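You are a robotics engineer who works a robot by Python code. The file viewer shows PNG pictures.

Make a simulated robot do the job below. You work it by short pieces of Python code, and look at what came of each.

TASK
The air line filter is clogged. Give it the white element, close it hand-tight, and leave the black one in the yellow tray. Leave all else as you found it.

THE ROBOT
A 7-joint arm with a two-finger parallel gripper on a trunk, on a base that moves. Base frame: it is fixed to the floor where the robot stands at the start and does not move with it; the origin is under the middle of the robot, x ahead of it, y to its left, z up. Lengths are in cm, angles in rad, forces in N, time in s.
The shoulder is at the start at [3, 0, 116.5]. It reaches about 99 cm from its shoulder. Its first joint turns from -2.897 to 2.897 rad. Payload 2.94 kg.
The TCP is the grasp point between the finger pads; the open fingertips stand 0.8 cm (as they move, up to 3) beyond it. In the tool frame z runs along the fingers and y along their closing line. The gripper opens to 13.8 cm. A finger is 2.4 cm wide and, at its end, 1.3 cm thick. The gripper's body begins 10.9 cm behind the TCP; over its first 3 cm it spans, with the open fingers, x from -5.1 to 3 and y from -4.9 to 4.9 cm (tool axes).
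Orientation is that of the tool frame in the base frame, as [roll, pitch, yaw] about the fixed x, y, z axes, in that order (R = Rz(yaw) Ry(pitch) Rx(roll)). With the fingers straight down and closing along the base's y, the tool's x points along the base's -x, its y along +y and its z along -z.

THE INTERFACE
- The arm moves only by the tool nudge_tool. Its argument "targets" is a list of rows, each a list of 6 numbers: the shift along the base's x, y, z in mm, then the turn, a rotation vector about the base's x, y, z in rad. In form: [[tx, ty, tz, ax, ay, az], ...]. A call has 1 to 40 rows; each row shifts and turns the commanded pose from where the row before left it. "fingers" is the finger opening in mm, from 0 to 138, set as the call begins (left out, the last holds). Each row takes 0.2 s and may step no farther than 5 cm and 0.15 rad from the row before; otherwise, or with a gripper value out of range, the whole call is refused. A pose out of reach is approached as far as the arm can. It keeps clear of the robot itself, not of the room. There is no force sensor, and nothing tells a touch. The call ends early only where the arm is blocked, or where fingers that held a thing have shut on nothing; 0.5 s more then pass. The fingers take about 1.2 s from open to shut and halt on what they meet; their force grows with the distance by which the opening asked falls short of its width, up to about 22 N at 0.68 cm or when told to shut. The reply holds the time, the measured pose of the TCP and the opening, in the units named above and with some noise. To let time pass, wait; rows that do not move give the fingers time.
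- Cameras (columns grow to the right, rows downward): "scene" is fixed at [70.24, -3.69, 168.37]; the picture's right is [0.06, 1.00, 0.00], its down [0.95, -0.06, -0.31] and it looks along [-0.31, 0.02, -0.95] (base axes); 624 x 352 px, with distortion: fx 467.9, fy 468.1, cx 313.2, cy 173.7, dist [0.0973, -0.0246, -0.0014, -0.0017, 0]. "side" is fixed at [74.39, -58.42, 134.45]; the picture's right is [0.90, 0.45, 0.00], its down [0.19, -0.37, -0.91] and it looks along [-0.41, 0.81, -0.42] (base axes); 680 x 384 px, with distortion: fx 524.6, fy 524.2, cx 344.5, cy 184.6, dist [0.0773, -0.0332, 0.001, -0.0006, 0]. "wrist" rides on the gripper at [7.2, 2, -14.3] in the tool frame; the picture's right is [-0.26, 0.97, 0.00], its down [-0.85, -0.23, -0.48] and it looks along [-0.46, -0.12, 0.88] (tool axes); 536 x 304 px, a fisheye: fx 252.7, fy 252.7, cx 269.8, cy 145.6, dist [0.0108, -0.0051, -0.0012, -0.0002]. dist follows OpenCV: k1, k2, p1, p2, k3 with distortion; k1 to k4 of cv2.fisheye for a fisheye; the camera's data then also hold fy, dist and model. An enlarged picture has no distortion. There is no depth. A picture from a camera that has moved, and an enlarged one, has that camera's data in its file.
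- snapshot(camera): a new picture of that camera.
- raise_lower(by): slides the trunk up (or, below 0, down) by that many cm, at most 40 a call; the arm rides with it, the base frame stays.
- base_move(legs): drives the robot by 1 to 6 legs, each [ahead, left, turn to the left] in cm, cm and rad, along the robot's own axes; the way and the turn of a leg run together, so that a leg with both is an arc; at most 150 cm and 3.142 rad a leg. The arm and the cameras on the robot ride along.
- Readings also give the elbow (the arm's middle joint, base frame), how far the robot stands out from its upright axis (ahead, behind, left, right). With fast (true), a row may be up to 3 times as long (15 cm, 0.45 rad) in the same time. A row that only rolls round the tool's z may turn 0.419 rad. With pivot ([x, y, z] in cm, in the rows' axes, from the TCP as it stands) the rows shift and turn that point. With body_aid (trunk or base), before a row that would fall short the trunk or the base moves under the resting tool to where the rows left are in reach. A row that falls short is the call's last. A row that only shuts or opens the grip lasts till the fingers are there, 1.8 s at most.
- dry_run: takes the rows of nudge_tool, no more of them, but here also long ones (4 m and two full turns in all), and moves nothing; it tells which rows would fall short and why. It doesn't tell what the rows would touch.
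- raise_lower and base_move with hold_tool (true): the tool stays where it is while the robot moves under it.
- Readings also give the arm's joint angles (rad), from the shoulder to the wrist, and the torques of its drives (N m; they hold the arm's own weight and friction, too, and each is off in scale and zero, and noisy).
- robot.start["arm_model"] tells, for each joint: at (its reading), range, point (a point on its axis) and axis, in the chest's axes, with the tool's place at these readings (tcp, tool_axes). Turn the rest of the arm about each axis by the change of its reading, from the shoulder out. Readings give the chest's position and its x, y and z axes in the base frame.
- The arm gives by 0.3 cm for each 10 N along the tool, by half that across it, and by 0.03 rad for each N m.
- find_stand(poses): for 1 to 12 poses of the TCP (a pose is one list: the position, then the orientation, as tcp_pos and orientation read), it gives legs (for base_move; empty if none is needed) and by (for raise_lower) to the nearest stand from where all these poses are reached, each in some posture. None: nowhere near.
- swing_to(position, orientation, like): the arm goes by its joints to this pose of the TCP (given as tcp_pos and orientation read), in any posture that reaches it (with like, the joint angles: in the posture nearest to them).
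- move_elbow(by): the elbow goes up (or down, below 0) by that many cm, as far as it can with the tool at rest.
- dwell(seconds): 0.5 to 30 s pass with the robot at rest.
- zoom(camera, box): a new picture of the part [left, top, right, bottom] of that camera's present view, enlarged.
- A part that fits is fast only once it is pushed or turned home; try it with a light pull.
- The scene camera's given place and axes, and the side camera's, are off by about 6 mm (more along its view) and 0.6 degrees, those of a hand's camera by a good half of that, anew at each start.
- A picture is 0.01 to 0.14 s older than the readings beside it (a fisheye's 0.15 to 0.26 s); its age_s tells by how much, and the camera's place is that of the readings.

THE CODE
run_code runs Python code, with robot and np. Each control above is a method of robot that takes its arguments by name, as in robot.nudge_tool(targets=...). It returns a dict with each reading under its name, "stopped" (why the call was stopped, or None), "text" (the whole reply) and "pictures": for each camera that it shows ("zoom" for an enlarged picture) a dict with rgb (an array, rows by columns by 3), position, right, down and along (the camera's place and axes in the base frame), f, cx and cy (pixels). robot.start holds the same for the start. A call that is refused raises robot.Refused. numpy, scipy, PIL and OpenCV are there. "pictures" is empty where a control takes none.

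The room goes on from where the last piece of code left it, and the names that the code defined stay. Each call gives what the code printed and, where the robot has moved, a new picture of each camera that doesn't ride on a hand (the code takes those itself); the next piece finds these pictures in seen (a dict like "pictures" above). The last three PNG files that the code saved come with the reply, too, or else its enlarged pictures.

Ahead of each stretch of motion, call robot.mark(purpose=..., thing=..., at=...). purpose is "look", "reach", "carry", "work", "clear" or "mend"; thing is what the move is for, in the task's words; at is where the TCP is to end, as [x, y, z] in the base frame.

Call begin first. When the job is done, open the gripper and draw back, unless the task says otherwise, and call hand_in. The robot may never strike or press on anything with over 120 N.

Request:
begin()

```text
The code runs in /workdir/runs/start0.
clock: 0.0
tcp_pos: [40.45, -23.51, 108.11]
orientation: [-3.141, -0.001, 3.14]
opening: 13.81
joint angles: [0.478, 0.258, -0.096, 1.855, 0.028, 1.03, -0.585]
joint torques: [-0.18, -13.57, -0.81, -7.18, -0.13, -0.04, 0.21]
elbow: [13.86, -5.89, 150.52]
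trunk travel left (down, up): [-38.5, 6.8]
robot x, y, heading: [0.24, -0.08, 0.001]
stands out: [45.6, 28.3, 28.8, 32.8]
chest position: [0.04, -0.02, 116.54]
chest axes: [[1.0, 0.0, 0.0], [0.0, 1.0, 0.0], [0.0, 0.0, 1.0]]
at 0 s; pictures: scene, side
```

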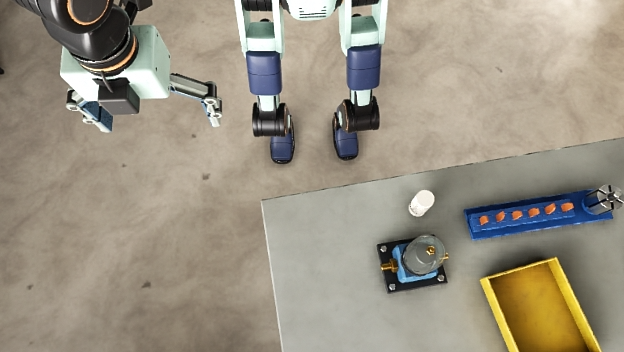

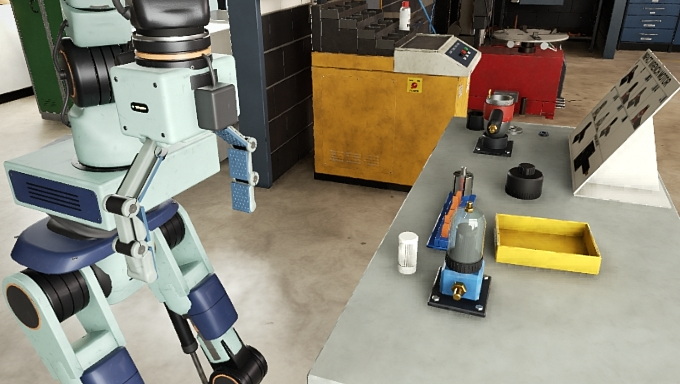

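```python
from PIL import Image
import numpy as np
print(robot.start.keys())
print(robot.start['arm_model'])
def z(cam,box,name):
    r=robot.zoom(camera=cam,box=box)
    p=r['pictures']['zoom']
    Image.fromarray(p['rgb']).save(name)
    print({k:v for k,v in p.items() if k!='rgb'},p['rgb'].shape)
    return p
A=z('scene',[360,175,470,305],'a.png')
B=z('side',[385,185,515,325],'b.png')
C=z('side',[550,40,680,210],'c.png')
for c in robot.start['pictures']:
    print({k:v for k,v in robot.start['pictures'][c].items() if k!='rgb'})
```

```text
dict_keys(['stopped', 'text', 'clock', 'tcp_pos', 'orientation', 'opening', 'joint angles', 'joint torques', 'elbow', 'trunk travel left (down, up)', 'robot x, y, heading', 'stands out', 'chest position', 'chest axes', 'pictures', 'arm_model'])
{'at': [0.47752, 0.25813, -0.09634, 1.85459, 0.02845, 1.02992, -0.58538], 'range': [[-2.86234, 2.86234], [-1.46608, 2.05949], [-2.56563, 2.56563], [0.03491, 2.56563], [-2.86234, 2.86234], [-2.00713, 2.00713], [-3.00197, 3.00197]], 'point': [[3.0, 0.0, -14.0], [3.0, 0.0, 0.0], [5.45, -1.27, 10.44], [13.94, -6.03, 33.94], [23.46, -12.23, 31.1], [40.47, -23.5, 18.85], [40.47, -23.5, 11.85]], 'axis': [[0.0, 0.0, -1.0], [0.4595, 0.8882, 0.0], [0.2268, -0.1173, 0.9668], [0.54, 0.8413, -0.0246], [0.7146, -0.4737, -0.5148], [0.5525, 0.8335, -0.0001], [0.0, -0.0001, -1.0]], 'slides': [False, False, False, False, False, False, False], 'tcp': [40.47, -23.5, -8.35], 'tool_axes': [[-1.0, 0.0, 0.0], [0.0, 1.0, -0.0001], [0.0, -0.0001, -1.0]]}
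{'position': array([ 70.24,  -3.69, 168.37]), 'right': array([0.0648, 0.9979, 0.    ]), 'down': array([ 0.9479, -0.0616, -0.3125]), 'along': array([-0.3118,  0.0203, -0.9499]), 'f': 1269.7, 'cx': 37.9, 'cy': -3.6, 'age_s': 0.041} (350, 624, 3)
{'position': array([ 74.39, -58.42, 134.45]), 'right': array([0.895, 0.446, 0.   ]), 'down': array([ 0.1863, -0.3738, -0.9086]), 'along': array([-0.4052,  0.8132, -0.4177]), 'f': 1450.1, 'cx': 50.3, 'cy': -1.0, 'age_s': 0.033} (385, 680, 3)
{'position': array([ 74.39, -58.42, 134.45]), 'right': array([0.895, 0.446, 0.   ]), 'down': array([ 0.1863, -0.3738, -0.9086]), 'along': array([-0.4052,  0.8132, -0.4177]), 'f': 1203.4, 'cx': -124.9, 'cy': 327.3, 'age_s': 0.033} (385, 680, 3)
{'position': array([ 70.24,  -3.69, 168.37]), 'right': array([0.0648, 0.9979, 0.    ]), 'down': array([ 0.9479, -0.0616, -0.3125]), 'along': array([-0.3118,  0.0203, -0.9499]), 'f': 467.9, 'cx': 313.2, 'cy': 173.7, 'fy': 468.1, 'dist': array([ 0.0973, -0.0246, -0.0014, -0.0017,  0.    ]), 'model': 'radial', 'age_s': 0.041}
{'position': array([ 33.3 , -21.56, 122.37]), 'right': array([2.622e-01, 9.650e-01, 9.000e-04]), 'down': array([ 0.8485, -0.231 ,  0.4761]), 'along': array([ 0.4597, -0.1241, -0.8794]), 'f': 252.7, 'cx': 269.8, 'cy': 145.6, 'fy': 252.7, 'dist': array([ 0.0108, -0.0051, -0.0012, -0.0002]), 'model': 'fisheye', 'age_s': 0.166}
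{'position': array([ 74.39, -58.42, 134.45]), 'right': array([0.895, 0.446, 0.   ]), 'down': array([ 0.1863, -0.3738, -0.9086]), 'along': array([-0.4052,  0.8132, -0.4177]), 'f': 524.6, 'cx': 344.5, 'cy': 184.6, 'fy': 524.2, 'dist': array([ 0.0773, -0.0332,  0.001 , -0.0006,  0.    ]), 'model': 'radial', 'age_s': 0.033}
at 0 s; pictures: a.png, b.png, c.png
```

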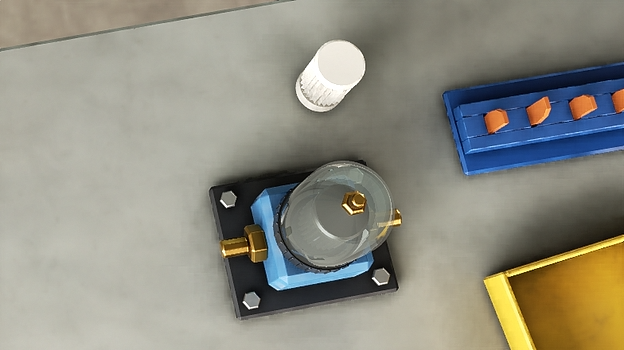

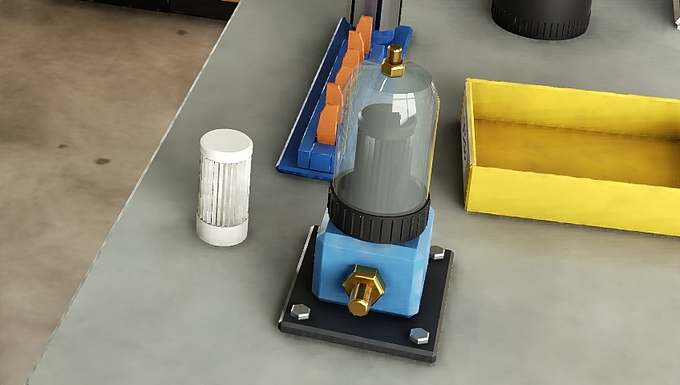

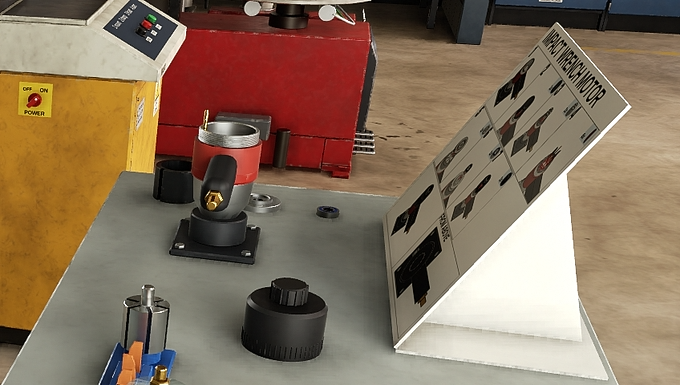

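```python
A=z('scene',[385,225,465,285],'a.png')
B=z('side',[430,195,500,265],'b.png')
C=z('side',[425,245,495,320],'c.png')
```

```text
{'position': array([ 70.24,  -3.69, 168.37]), 'right': array([0.0648, 0.9979, 0.    ]), 'down': array([ 0.9479, -0.0616, -0.3125]), 'along': array([-0.3118,  0.0203, -0.9499]), 'f': 2743.1, 'cx': -338.4, 'cy': -298.4, 'age_s': 0.041} (350, 624, 3)
{'position': array([ 74.39, -58.42, 134.45]), 'right': array([0.895, 0.446, 0.   ]), 'down': array([ 0.1863, -0.3738, -0.9086]), 'along': array([-0.4052,  0.8132, -0.4177]), 'f': 2891.5, 'cx': -320.9, 'cy': -56.6, 'age_s': 0.033} (385, 680, 3)
{'position': array([ 74.39, -58.42, 134.45]), 'right': array([0.895, 0.446, 0.   ]), 'down': array([ 0.1863, -0.3738, -0.9086]), 'along': array([-0.4052,  0.8132, -0.4177]), 'f': 2708.6, 'cx': -252.4, 'cy': -309.8, 'age_s': 0.033} (385, 680, 3)
at 0 s; pictures: a.png, b.png, c.png
```

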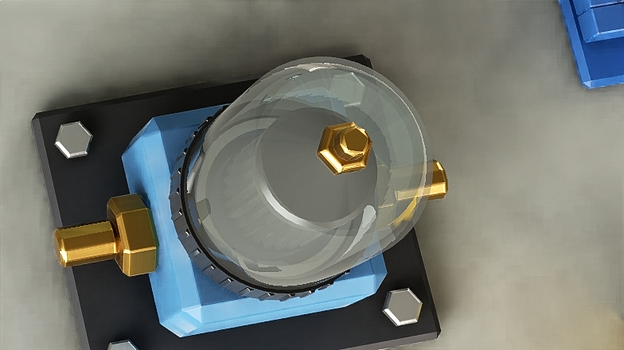

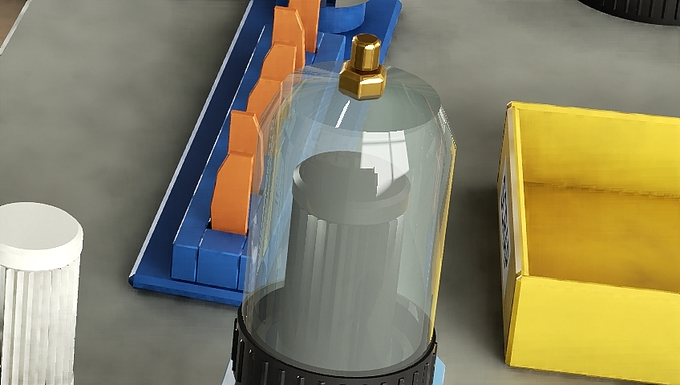

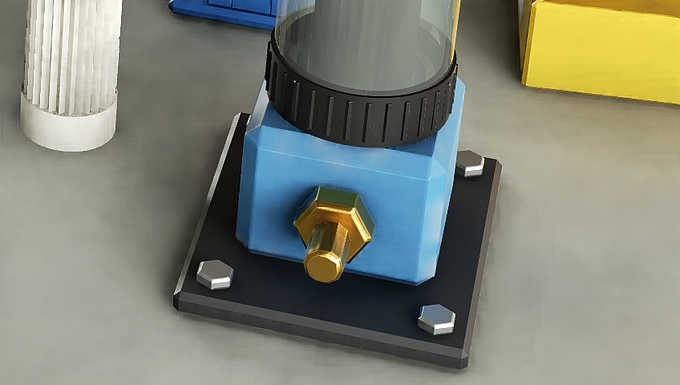

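```python
import cv2
def ray(p,u,v):
    if 'dist' in p:
        K=np.array([[p['f'],0,p['cx']],[0,p.get('fy',p['f']),p['cy']],[0,0,1]])
        pt=np.array([[[u,v]]],float)
        if p['model']=='fisheye': x,y=cv2.fisheye.undistortPoints(pt,K,np.array(p['dist']))[0,0]
        else: x,y=cv2.undistortPoints(pt,K,np.array(p['dist']))[0,0]
    else: x,y=(u-p['cx'])/p['f'],(v-p['cy'])/p['f']
    d=x*p['right']+y*p['down']+p['along']
    return np.array(p['position']),d/np.linalg.norm(d)
def proj(p,X):
    X=np.atleast_2d(X)-p['position']
    c=np.stack([X@p['right'],X@p['down'],X@p['along']],1)
    K=np.array([[p['f'],0,p['cx']],[0,p.get('fy',p['f']),p['cy']],[0,0,1]])
    if 'dist' in p:
        if p['model']=='fisheye': return cv2.fisheye.projectPoints(c[:,None,:],np.zeros(3),np.zeros(3),K,np.array(p['dist']))[0][:,0]
        return cv2.projectPoints(c,np.zeros(3),np.zeros(3),K,np.array(p['dist']))[0][:,0]
    return c[:,:2]/c[:,2:]*p['f']+[p['cx'],p['cy']]
def tri(*rs):
    M=np.zeros((3,3));b=np.zeros(3)
    for o,d in rs:
        P=np.eye(3)-np.outer(d,d);M+=P;b+=P@o
    X=np.linalg.solve(M,b)
    return X.round(2),[round(float(np.linalg.norm(np.cross(X-o,d))),2) for o,d in rs]
def atz(p,u,v,zz):
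    o,d=ray(p,u,v);return (o+d*(zz-o[2])/d[2]).round(2)
print('drain',tri(ray(A,353,140),ray(B,367,39)))
print('bolt1',tri(ray(A,73,138),ray(C,214,270)))
print('bolt3',tri(ray(A,403,305),ray(C,469,160)))
A0,B0,C0=A,B,C
D=z('scene',[395,180,450,225],'a.png')
E=z('side',[385,222,435,282],'b.png')
F=z('scene',[460,240,624,352],'c.png')
```

```text
drain (array([59.79, 14.6 , 98.39]), [0.38, 0.38])
bolt1 (array([56.92,  9.98, 82.76]), [0.36, 0.36])
bolt3 (array([62.67, 19.51, 82.76]), [0.36, 0.36])
{'position': array([ 70.24,  -3.69, 168.37]), 'right': array([0.0648, 0.9979, 0.    ]), 'down': array([ 0.9479, -0.0616, -0.3125]), 'along': array([-0.3118,  0.0203, -0.9499]), 'f': 3654.1, 'cx': -537.2, 'cy': -49.1, 'age_s': 0.041} (350, 624, 3)
{'position': array([ 74.39, -58.42, 134.45]), 'right': array([0.895, 0.446, 0.   ]), 'down': array([ 0.1863, -0.3738, -0.9086]), 'along': array([-0.4052,  0.8132, -0.4177]), 'f': 3375.4, 'cx': -80.4, 'cy': -240.2, 'age_s': 0.033} (385, 680, 3)
{'position': array([ 70.24,  -3.69, 168.37]), 'right': array([0.0648, 0.9979, 0.    ]), 'down': array([ 0.9479, -0.0616, -0.3125]), 'along': array([-0.3118,  0.0203, -0.9499]), 'f': 1480.2, 'cx': -374.5, 'cy': -203.6, 'age_s': 0.041} (350, 624, 3)
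at 0 s; pictures: a.png, b.png, c.png
```

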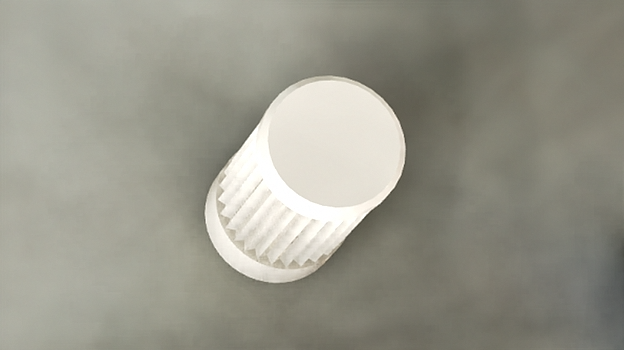

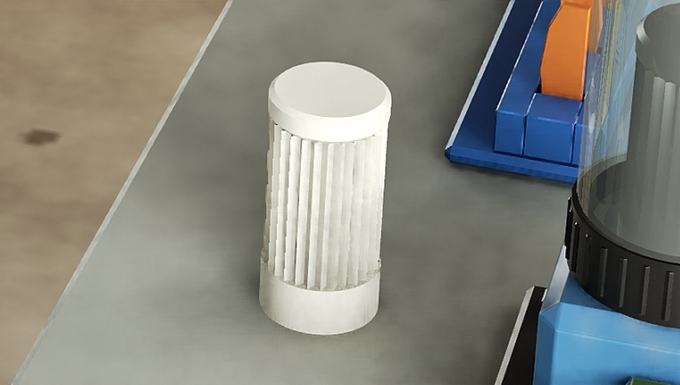

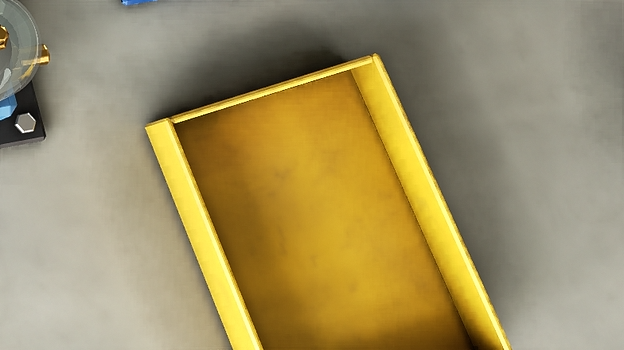

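```python
print('white top',tri(ray(D,335,143),ray(E,329,89)))
print('white bot',tri(ray(D,268,220),ray(E,319,302)))
print('black top',tri(ray(A0,318,166),ray(B0,352,177)))
G=z('side',[485,205,610,285],'a.png')
r=robot.snapshot(camera='wrist');W0=r['pictures']['wrist']
Image.fromarray(W0['rgb']).resize((1072,608),Image.LANCZOS).save('b.png')
H=z('side',[90,120,280,295],'c.png')
print(r['text'])
```

```text
white top (array([49.38, 17.42, 88.21]), [0.4, 0.4])
white bot (array([49.5 , 17.29, 81.48]), [0.4, 0.4])
black top (array([59.78, 14.72, 93.94]), [0.38, 0.38])
{'position': array([ 74.39, -58.42, 134.45]), 'right': array([0.895, 0.446, 0.   ]), 'down': array([ 0.1863, -0.3738, -0.9086]), 'along': array([-0.4052,  0.8132, -0.4177]), 'f': 2534.2, 'cx': -627.7, 'cy': -96.4, 'age_s': 0.033} (385, 680, 3)
{'position': array([ 74.39, -58.42, 134.45]), 'right': array([0.895, 0.446, 0.   ]), 'down': array([ 0.1863, -0.3738, -0.9086]), 'along': array([-0.4052,  0.8132, -0.4177]), 'f': 1157.7, 'cx': 686.8, 'cy': 142.3, 'age_s': 0.033} (385, 680, 3)
taken
at 0 s; pictures: a.png, b.png, c.png
```

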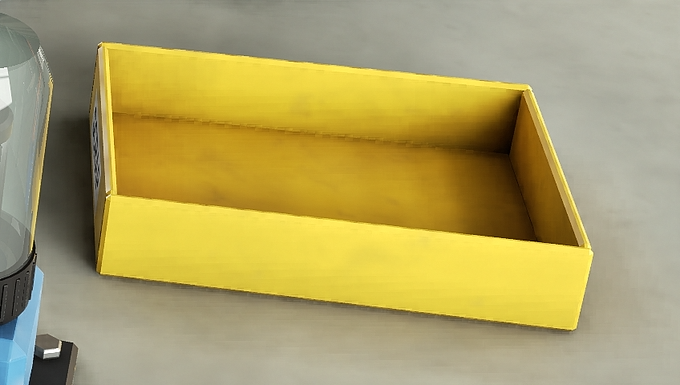

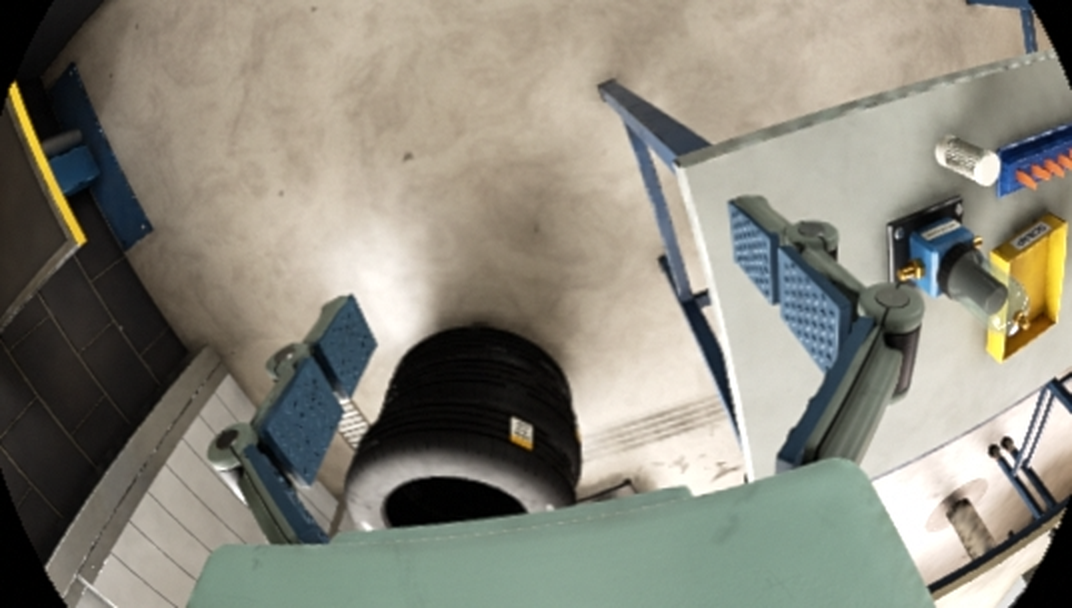

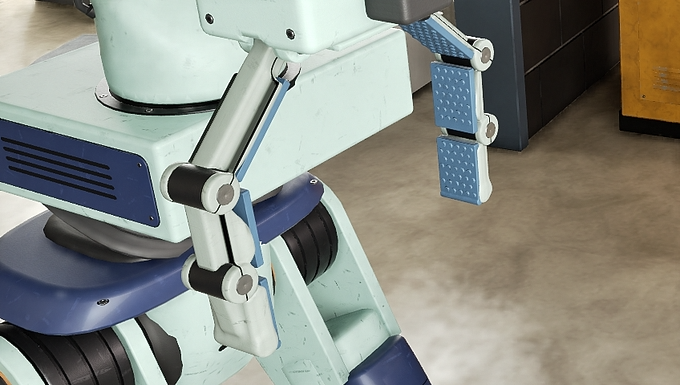

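```python
I=z('wrist',[435,85,525,180],'a.png')
J=z('wrist',[452,100,492,130],'b.png')
K=z('wrist',[460,55,510,100],'c.png')
```

```text
{'position': array([ 33.3 , -21.56, 122.37]), 'right': array([2.622e-01, 9.650e-01, 9.000e-04]), 'down': array([ 0.8485, -0.231 ,  0.4761]), 'along': array([ 0.4597, -0.1241, -0.8794]), 'f': 615.3, 'cx': -469.6, 'cy': 321.1, 'age_s': 0.166} (536, 536, 3)
{'position': array([ 33.3 , -21.56, 122.37]), 'right': array([2.622e-01, 9.650e-01, 9.000e-04]), 'down': array([ 0.8485, -0.231 ,  0.4761]), 'along': array([ 0.4597, -0.1241, -0.8794]), 'f': 1564.5, 'cx': -1369.3, 'cy': 521.8, 'age_s': 0.166} (536, 536, 3)
{'position': array([ 33.3 , -21.56, 122.37]), 'right': array([2.622e-01, 9.650e-01, 9.000e-04]), 'down': array([ 0.8485, -0.231 ,  0.4761]), 'along': array([ 0.4597, -0.1241, -0.8794]), 'f': 972.9, 'cx': -918.7, 'cy': 652.1, 'age_s': 0.166} (536, 536, 3)
at 0 s; pictures: a.png, b.png, c.png
```

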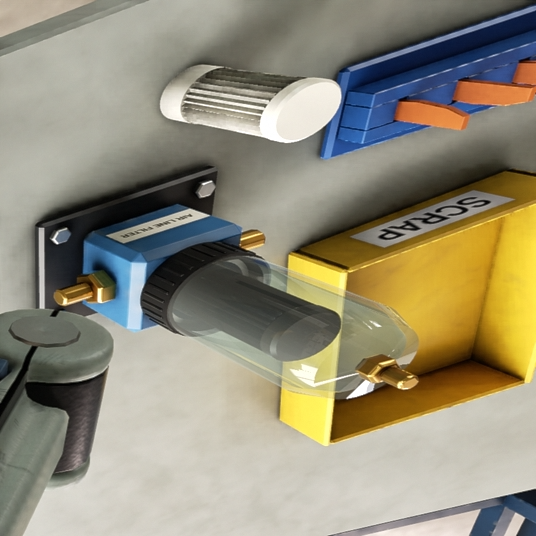

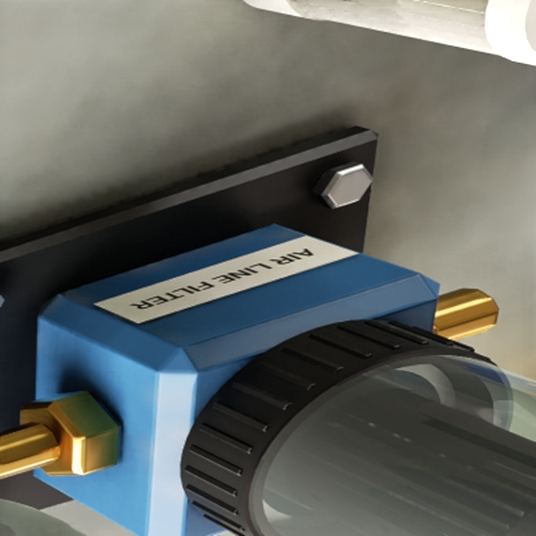

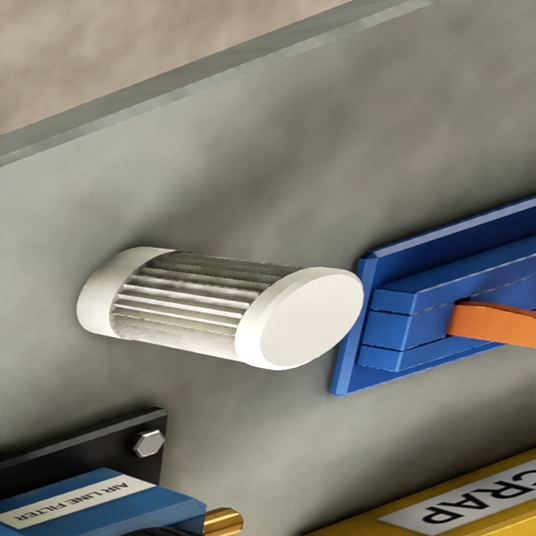

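```python
print('drain',tri(ray(A0,353,140),ray(B0,367,39),ray(I,410,381)))
print('drain sc+wr',tri(ray(A0,353,140),ray(I,410,381)))
print('drain si+wr',tri(ray(B0,367,39),ray(I,410,381)))
print('white',tri(ray(D,335,143),ray(E,329,89),ray(K,313,320)))
print('white sc+wr',tri(ray(D,335,143),ray(K,313,320)))
print('white si+wr',tri(ray(E,329,89),ray(K,313,320)))
print('bolt1',tri(ray(A0,73,138),ray(C0,214,270),ray(I,62,236)))
def overlay(p,circs,name,scale=2,pts=[]):
    im=cv2.resize(p['rgb'],None,fx=scale,fy=scale,interpolation=cv2.INTER_CUBIC).copy()
    t=np.linspace(0,2*np.pi,90)
    for (x,y,zz,r) in circs:
        P=np.stack([x+r*np.cos(t),y+r*np.sin(t),0*t+zz],1)
        uv=(proj(p,P)+0.5)*scale-0.5
        cv2.polylines(im,[np.round(uv*16).astype(np.int32)],True,(255,0,0),1,cv2.LINE_AA,4)
    for X in pts:
        uv=(proj(p,X)[0]+0.5)*scale-0.5
        cv2.drawMarker(im,tuple(int(round(a)) for a in uv),(0,255,0),cv2.MARKER_CROSS,12,1)
    Image.fromarray(im).save(name)
S=z('side',[415,195,515,320],'a.png')
o,d=ray(B0,367,39); X=o+d*((np.array([59.79,14.6,98.39])-o)@d); print(X)
x,y=X[:2]
overlay(S,[(x,y,X[2],.4),(x,y,97,2.2),(x,y,95.3,2.75),(x,y,88.2,3),(x,y,86.3,3),(x,y,93.8,1.7)],'a.png')
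```

```text
drain (array([59.85, 14.46, 98.34]), [0.36, 0.44, 0.26])
drain sc+wr (array([60.16, 14.69, 97.98]), [0.08, 0.08])
drain si+wr (array([59.55, 13.75, 98.69]), [0.12, 0.12])
white (array([49.56, 17.18, 88.35]), [0.38, 0.49, 0.28])
white sc+wr (array([49.83, 17.46, 87.96]), [0.13, 0.13])
white si+wr (array([49.39, 16.16, 89.  ]), [0.0, 0.0])
bolt1 (array([57.03,  9.76, 82.85]), [0.37, 0.42, 0.27])
{'position': array([ 74.39, -58.42, 134.45]), 'right': array([0.895, 0.446, 0.   ]), 'down': array([ 0.1863, -0.3738, -0.9086]), 'along': array([-0.4052,  0.8132, -0.4177]), 'f': 1624.8, 'cx': -30.8, 'cy': -31.9, 'age_s': 0.033} (385, 680, 3)
[59.41711275 14.54306065 98.42966452]
at 0 s; pictures: a.png
```

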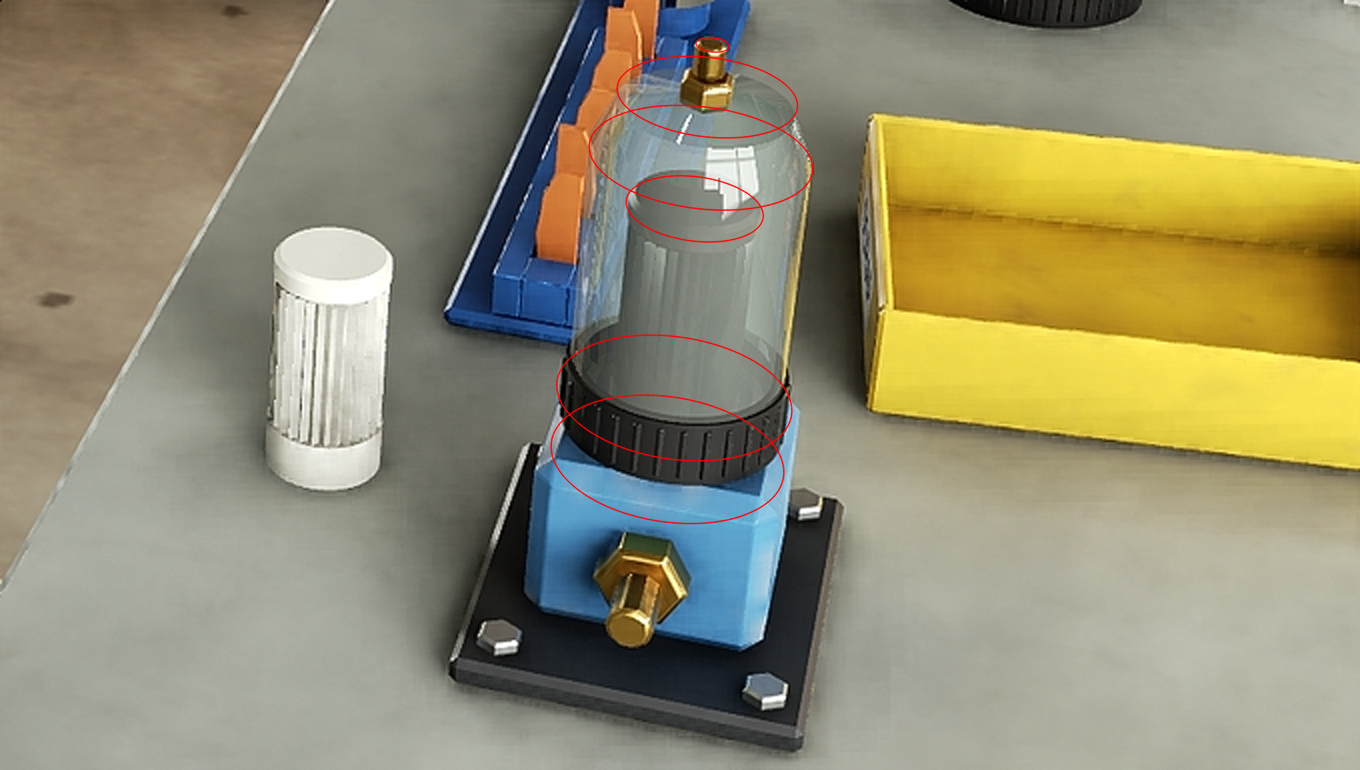

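```python
from scipy.spatial.transform import Rotation as Rot
r=robot.dry_run(targets=[[194,380,-45,0,0,-2.5],[0,0,-130,0,0,0],[0,0,0,0,0,2.8],[0,0,0,0,0,2.7],[0,0,100,0,0,0]])
print(r['text']); print(r.keys())
r=robot.dry_run(targets=[[194,380,-45,0,0,-2.5],[0,0,-130,0,0,0]])
print(r['text'])
r=robot.dry_run(targets=[[194,380,-45,0,0,-2.9],[0,0,-130,0,0,0]])
print(r['text'])
for nm,a,b in [('near-right',(147,127),(108,196)),('near-left',(376,55),(101,43))]:
    print(nm,tri(ray(F,*a),ray(G,*b)))
for b in [(108,196),(101,43),(529,86),(593,251)]: print(atz(G,*b,85.4))
for b in [(99,273),(575,330)]: print(atz(G,*b,81.4))
sc=robot.start['pictures']['scene']
for b in [(262,200),(620,139),(283,350),(465,210),(472,240)]: print(atz(sc,*b,81.4))
```

```text
every row is in reach
dict_keys(['stopped', 'text', 'every row is in reach', 'pictures'])
every row is in reach
every row is in reach
near-right (array([63.43, 25.22, 85.88]), [0.56, 0.56])
near-left (array([60.33, 39.07, 84.94]), [0.5, 0.5])
[62.76 26.02 85.4 ]
[59.96 38.16 85.4 ]
[76.09 42.08 85.4 ]
[79.04 29.94 85.4 ]
[62.68 27.08 81.4 ]
[79.12 31.02 81.4 ]
[ 46.36 -11.97  81.4 ]
[38.54 58.03 81.4 ]
[73.25 -9.07 81.4 ]
[50.78 26.37 81.4 ]
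[56.5  26.67 81.4 ]
at 0 s; pictures: scene, side
```

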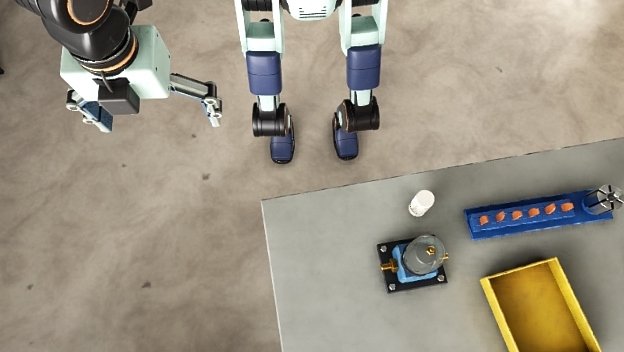

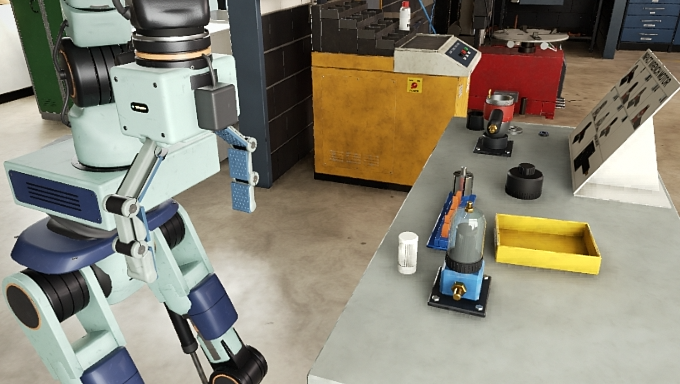

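```python
def zq(cam,box,name=None):
    p=robot.zoom(camera=cam,box=[int(round(b)) for b in box])['pictures']['zoom']
    if name: Image.fromarray(p['rgb']).save(name)
    return p
cal0={'side_R':zq('side',[215,125,275,220]),'side_L':zq('side',[95,185,170,290]),'scene_R':zq('scene',[185,75,235,135]),'scene_L':zq('scene',[60,85,120,140]),
      'wr_L':zq('wrist',[100,135,200,245]),'wr_R':zq('wrist',[355,90,465,200])}
def RT(r): return Rot.from_euler('xyz',r['orientation']).as_matrix()
R0=np.diag([-1.,1,-1])
cmd={'p':np.array([40.47,-23.5,108.15]),'yaw':0.0}
log=[]
def show(r):
    Rm=RT(r); yaw=np.arctan2(-Rm[0,1],Rm[1,1])
    print('t',r['clock'],'tcp',r['tcp_pos'],'yaw %.3f'%yaw,'zaxis',Rm[:2,2].round(4),'open',r['opening'],'stopped',r['stopped'])
    print('   q',r['joint angles'],'tau',r['joint torques'],'cmd',cmd['p'].round(2),round(cmd['yaw'],3))
def send(P,Y,fingers=None,quiet=False):
    rows=[];p=cmd['p'].copy();y=cmd['yaw']
    for a,b in zip(P,Y):
        rows.append([*map(float,(np.array(a)-p)*10),0,0,float(b-y)]);p=np.array(a,float);y=b
    kw={} if fingers is None else {'fingers':fingers}
    r=robot.nudge_tool(targets=rows,**kw)
    cmd['p']=p;cmd['yaw']=y;log.append(r)
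    if not quiet: show(r)
    if r['stopped']: print(r['text'])
    return r
def prof(n):
    w=np.ones(n)
    if n>=6: w[0]=w[-1]=.35;w[1]=w[-2]=.75
    elif n>=3: w[0]=w[-1]=.6
    return np.cumsum(w)/w.sum()
def go(p=None,yaw=None,fingers=None,step=4.0,astep=0.145,quiet=False):
    p=cmd['p'].copy() if p is None else np.array(p,float); yaw=cmd['yaw'] if yaw is None else yaw
    L=np.linalg.norm(p-cmd['p']);a=abs(yaw-cmd['yaw']);n=1
    while True:
        s=prof(n);m=np.diff(np.r_[0,s]).max()
        if m*L<=step and m*a<=astep: break
        n+=1
    return send([cmd['p']+(p-cmd['p'])*k for k in s],[cmd['yaw']+(yaw-cmd['yaw'])*k for k in s],fingers,quiet)
robot.mark(purpose='reach',thing='air line filter bowl',at=[59.9,14.5,90.8])
r=go([59.9,14.5,103.0],-2.5,fingers=90)
print(r['text'],r['pictures'].keys())
W1=robot.snapshot(camera='wrist')['pictures']['wrist']
Image.fromarray(W1['rgb']).resize((1072,608),Image.LANCZOS).save('a.png')
```

```text
t 4.4 tcp [59.91, 14.48, 103.02] yaw -2.501 zaxis [-0.0029  0.0023] open 8.92 stopped None
   q [-0.456, 0.719, -0.339, 1.312, 0.244, 1.154, 2.594] tau [0.32, -20.83, -2.45, -7.44, -0.07, -0.1, 0.14] cmd [ 59.9  14.5 103. ] -2.5
clock: 4.4
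tcp_pos: [59.91, 14.48, 103.02]
orientation: [-3.138, 0.001, 0.641]
opening: 8.92
joint angles: [-0.456, 0.719, -0.339, 1.312, 0.244, 1.154, 2.594]
joint torques: [0.32, -20.83, -2.45, -7.44, -0.07, -0.1, 0.14]
elbow: [26.79, 10.54, 141.52]
joints allow a turn about the tool's z of: [0.698, -6.283]
trunk travel left (down, up): [-38.5, 6.8]
robot x, y, heading: [0.24, -0.08, 0.001]
stands out: [69.2, 28.3, 28.8, 28.3]
chest position: [0.05, -0.02, 116.54]
chest axes: [[1.0, 0.0, -0.0001], [0.0, 1.0, -0.0001], [0.0001, 0.0001, 1.0]] dict_keys([])
at 4 s; pictures: scene, side, a.png
```

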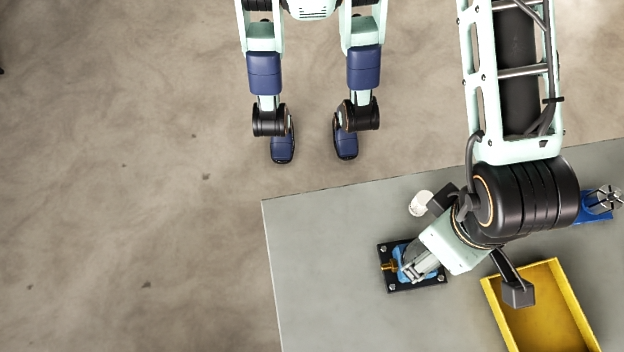

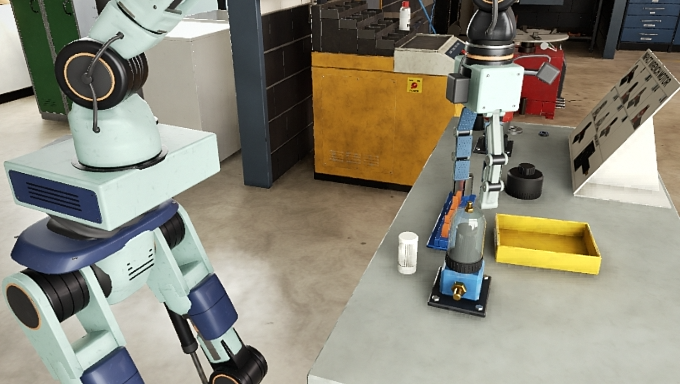

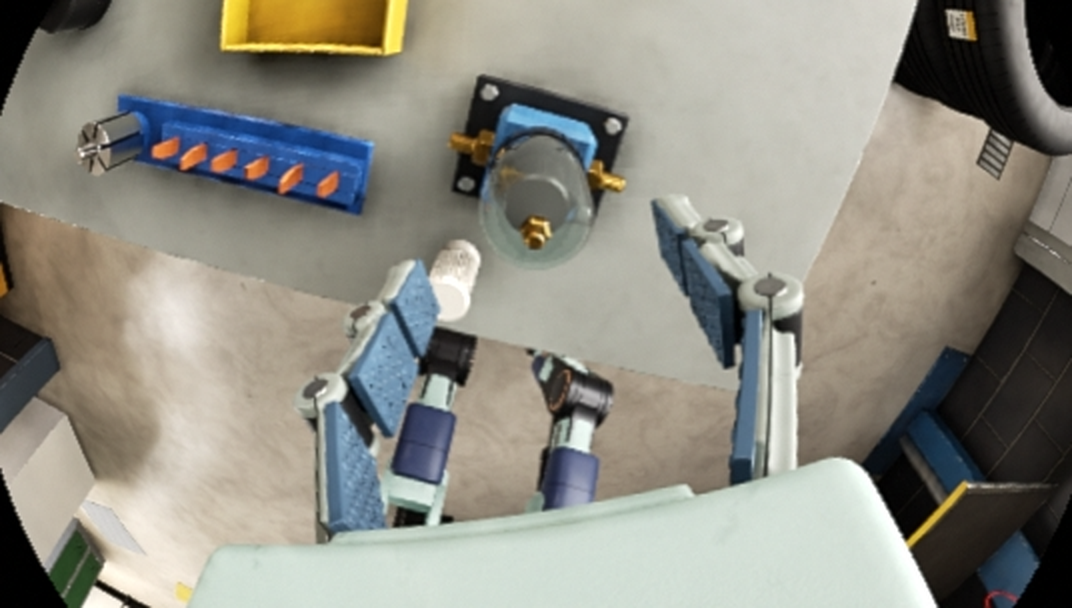

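```python
r1=r
W1a=zq('wrist',[215,30,325,140],'a.png')
W1b=zq('wrist',[165,85,375,230],'b.png')
S1=zq('side',[435,125,525,225],'c.png')
for n in 'abc':
    im=Image.open(n+'.png');im.resize((im.width*2,im.height*2),Image.BICUBIC).save(n+'.png')
for p in (W1a,W1b,S1): print({k:v for k,v in p.items() if k!='rgb'})
```

```text
{'position': array([ 66.92,  17.26, 117.27]), 'right': array([ 0.368 , -0.9298, -0.0033]), 'down': array([-0.8154, -0.3244,  0.4796]), 'along': array([-0.447 , -0.1739, -0.8775]), 'f': 1122.7, 'cx': 267.0, 'cy': 560.4, 'age_s': 0.163}
{'position': array([ 66.92,  17.26, 117.27]), 'right': array([ 0.368 , -0.9298, -0.0033]), 'down': array([-0.8154, -0.3244,  0.4796]), 'along': array([-0.447 , -0.1739, -0.8775]), 'f': 584.5, 'cx': 267.2, 'cy': 235.9, 'age_s': 0.163}
{'position': array([ 74.39, -58.42, 134.45]), 'right': array([0.895, 0.446, 0.   ]), 'down': array([ 0.1863, -0.3738, -0.9086]), 'along': array([-0.4052,  0.8132, -0.4177]), 'f': 2023.6, 'cx': -179.6, 'cy': 229.4, 'age_s': 0.029}
at 4 s; pictures: a.png, b.png, c.png
```

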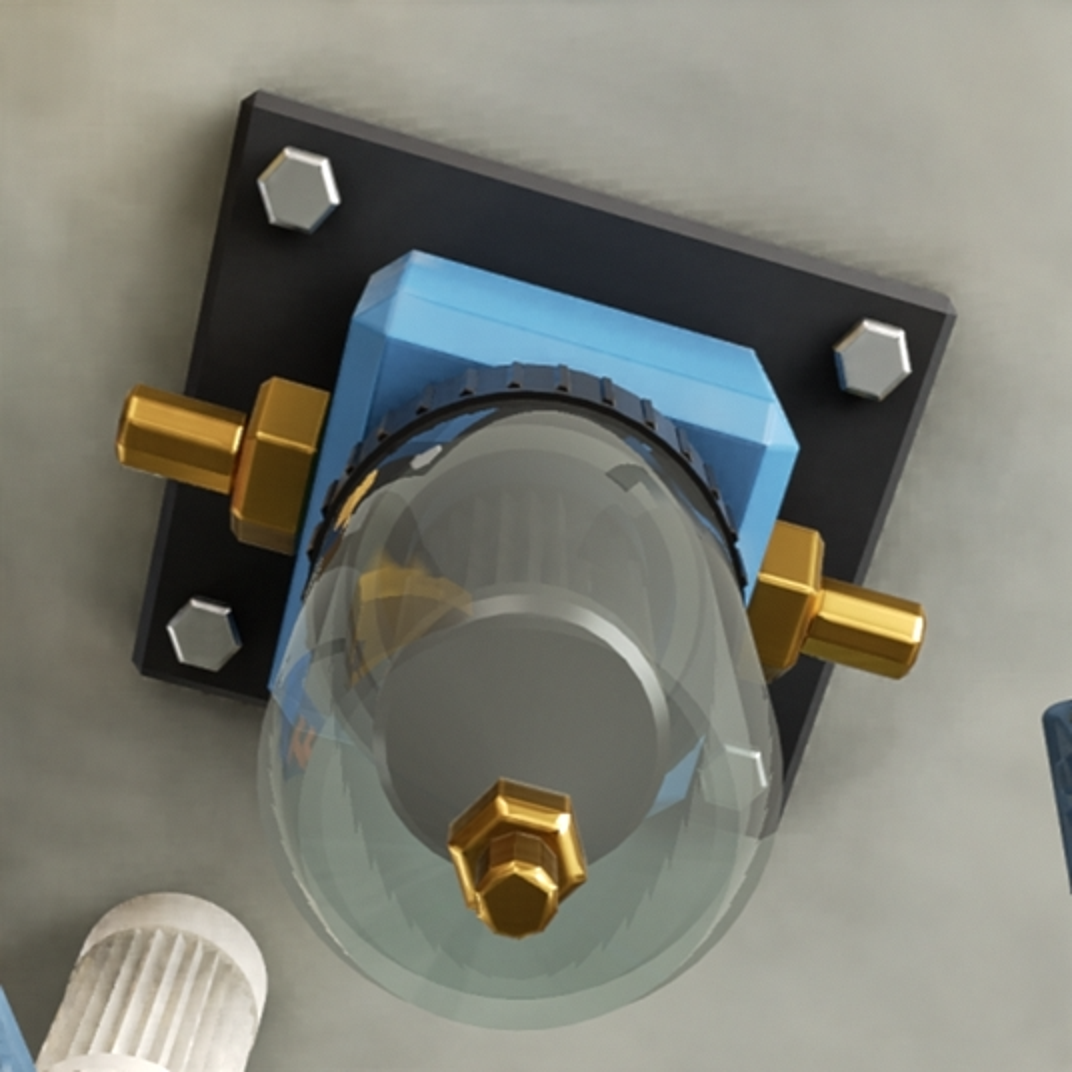

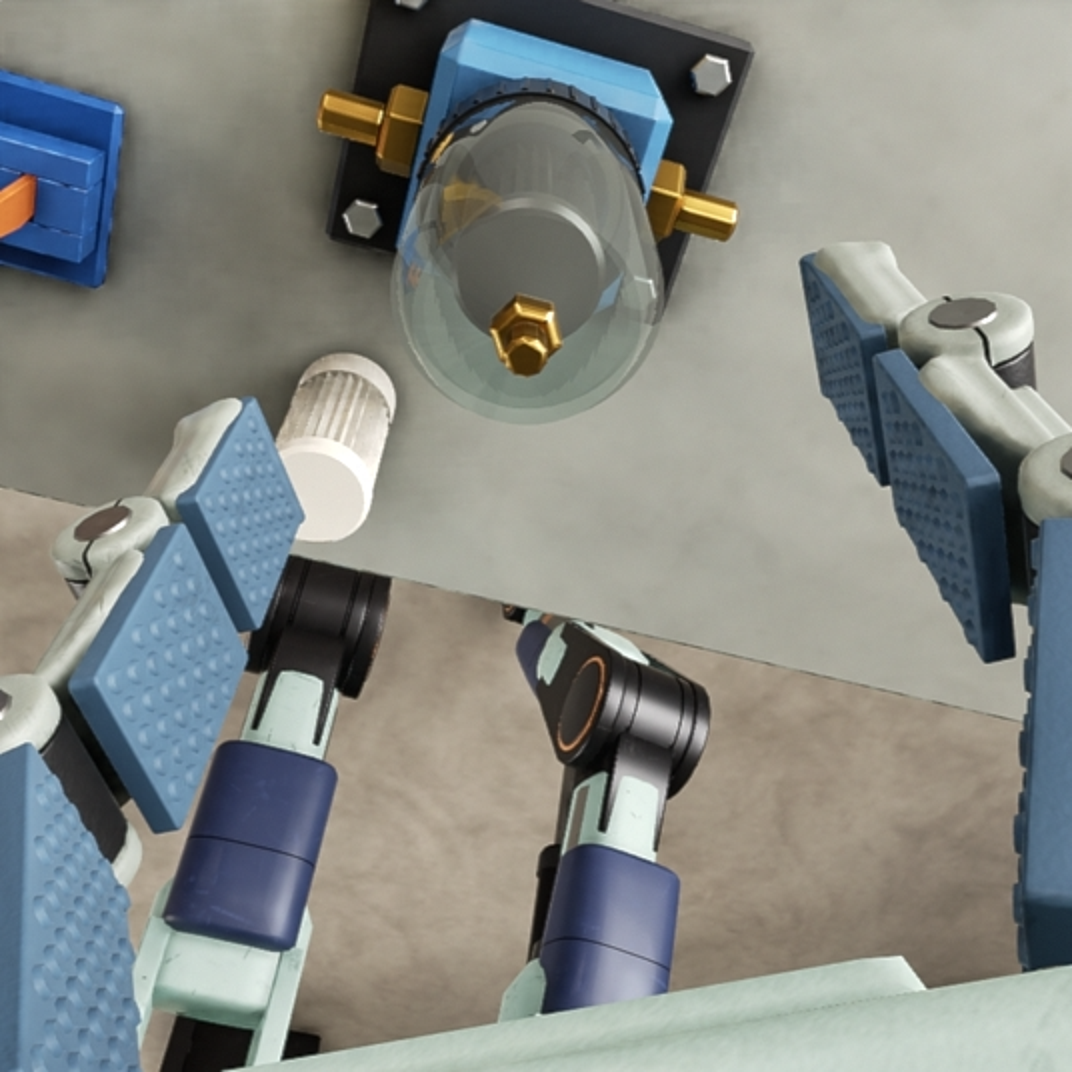

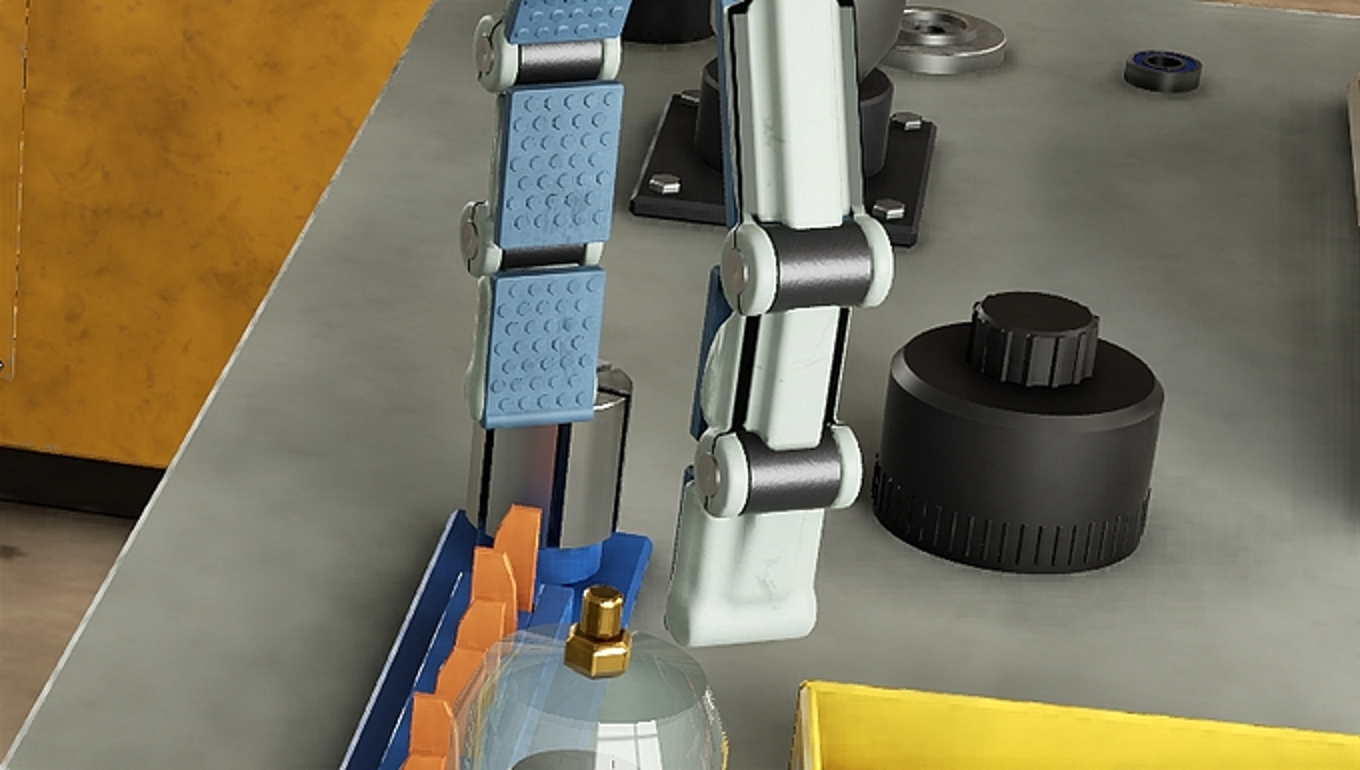

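```python
def sv(ps,name,scale=1,horizontal=True):
    ims=[p['rgb'] if isinstance(p,dict) else p for p in ps]
    im=np.concatenate(ims,1 if horizontal else 0)
    im=Image.fromarray(im)
    if scale!=1: im=im.resize((im.width*scale,im.height*scale),Image.BICUBIC)
    im.save(name)
sv([cal0['side_L'],cal0['side_R']],'a.png')
sv([cal0['scene_L'],cal0['scene_R']],'b.png')
sv([cal0['wr_L'],cal0['wr_R']],'c.png')
```

```text
at 4 s; pictures: a.png, b.png, c.png
```

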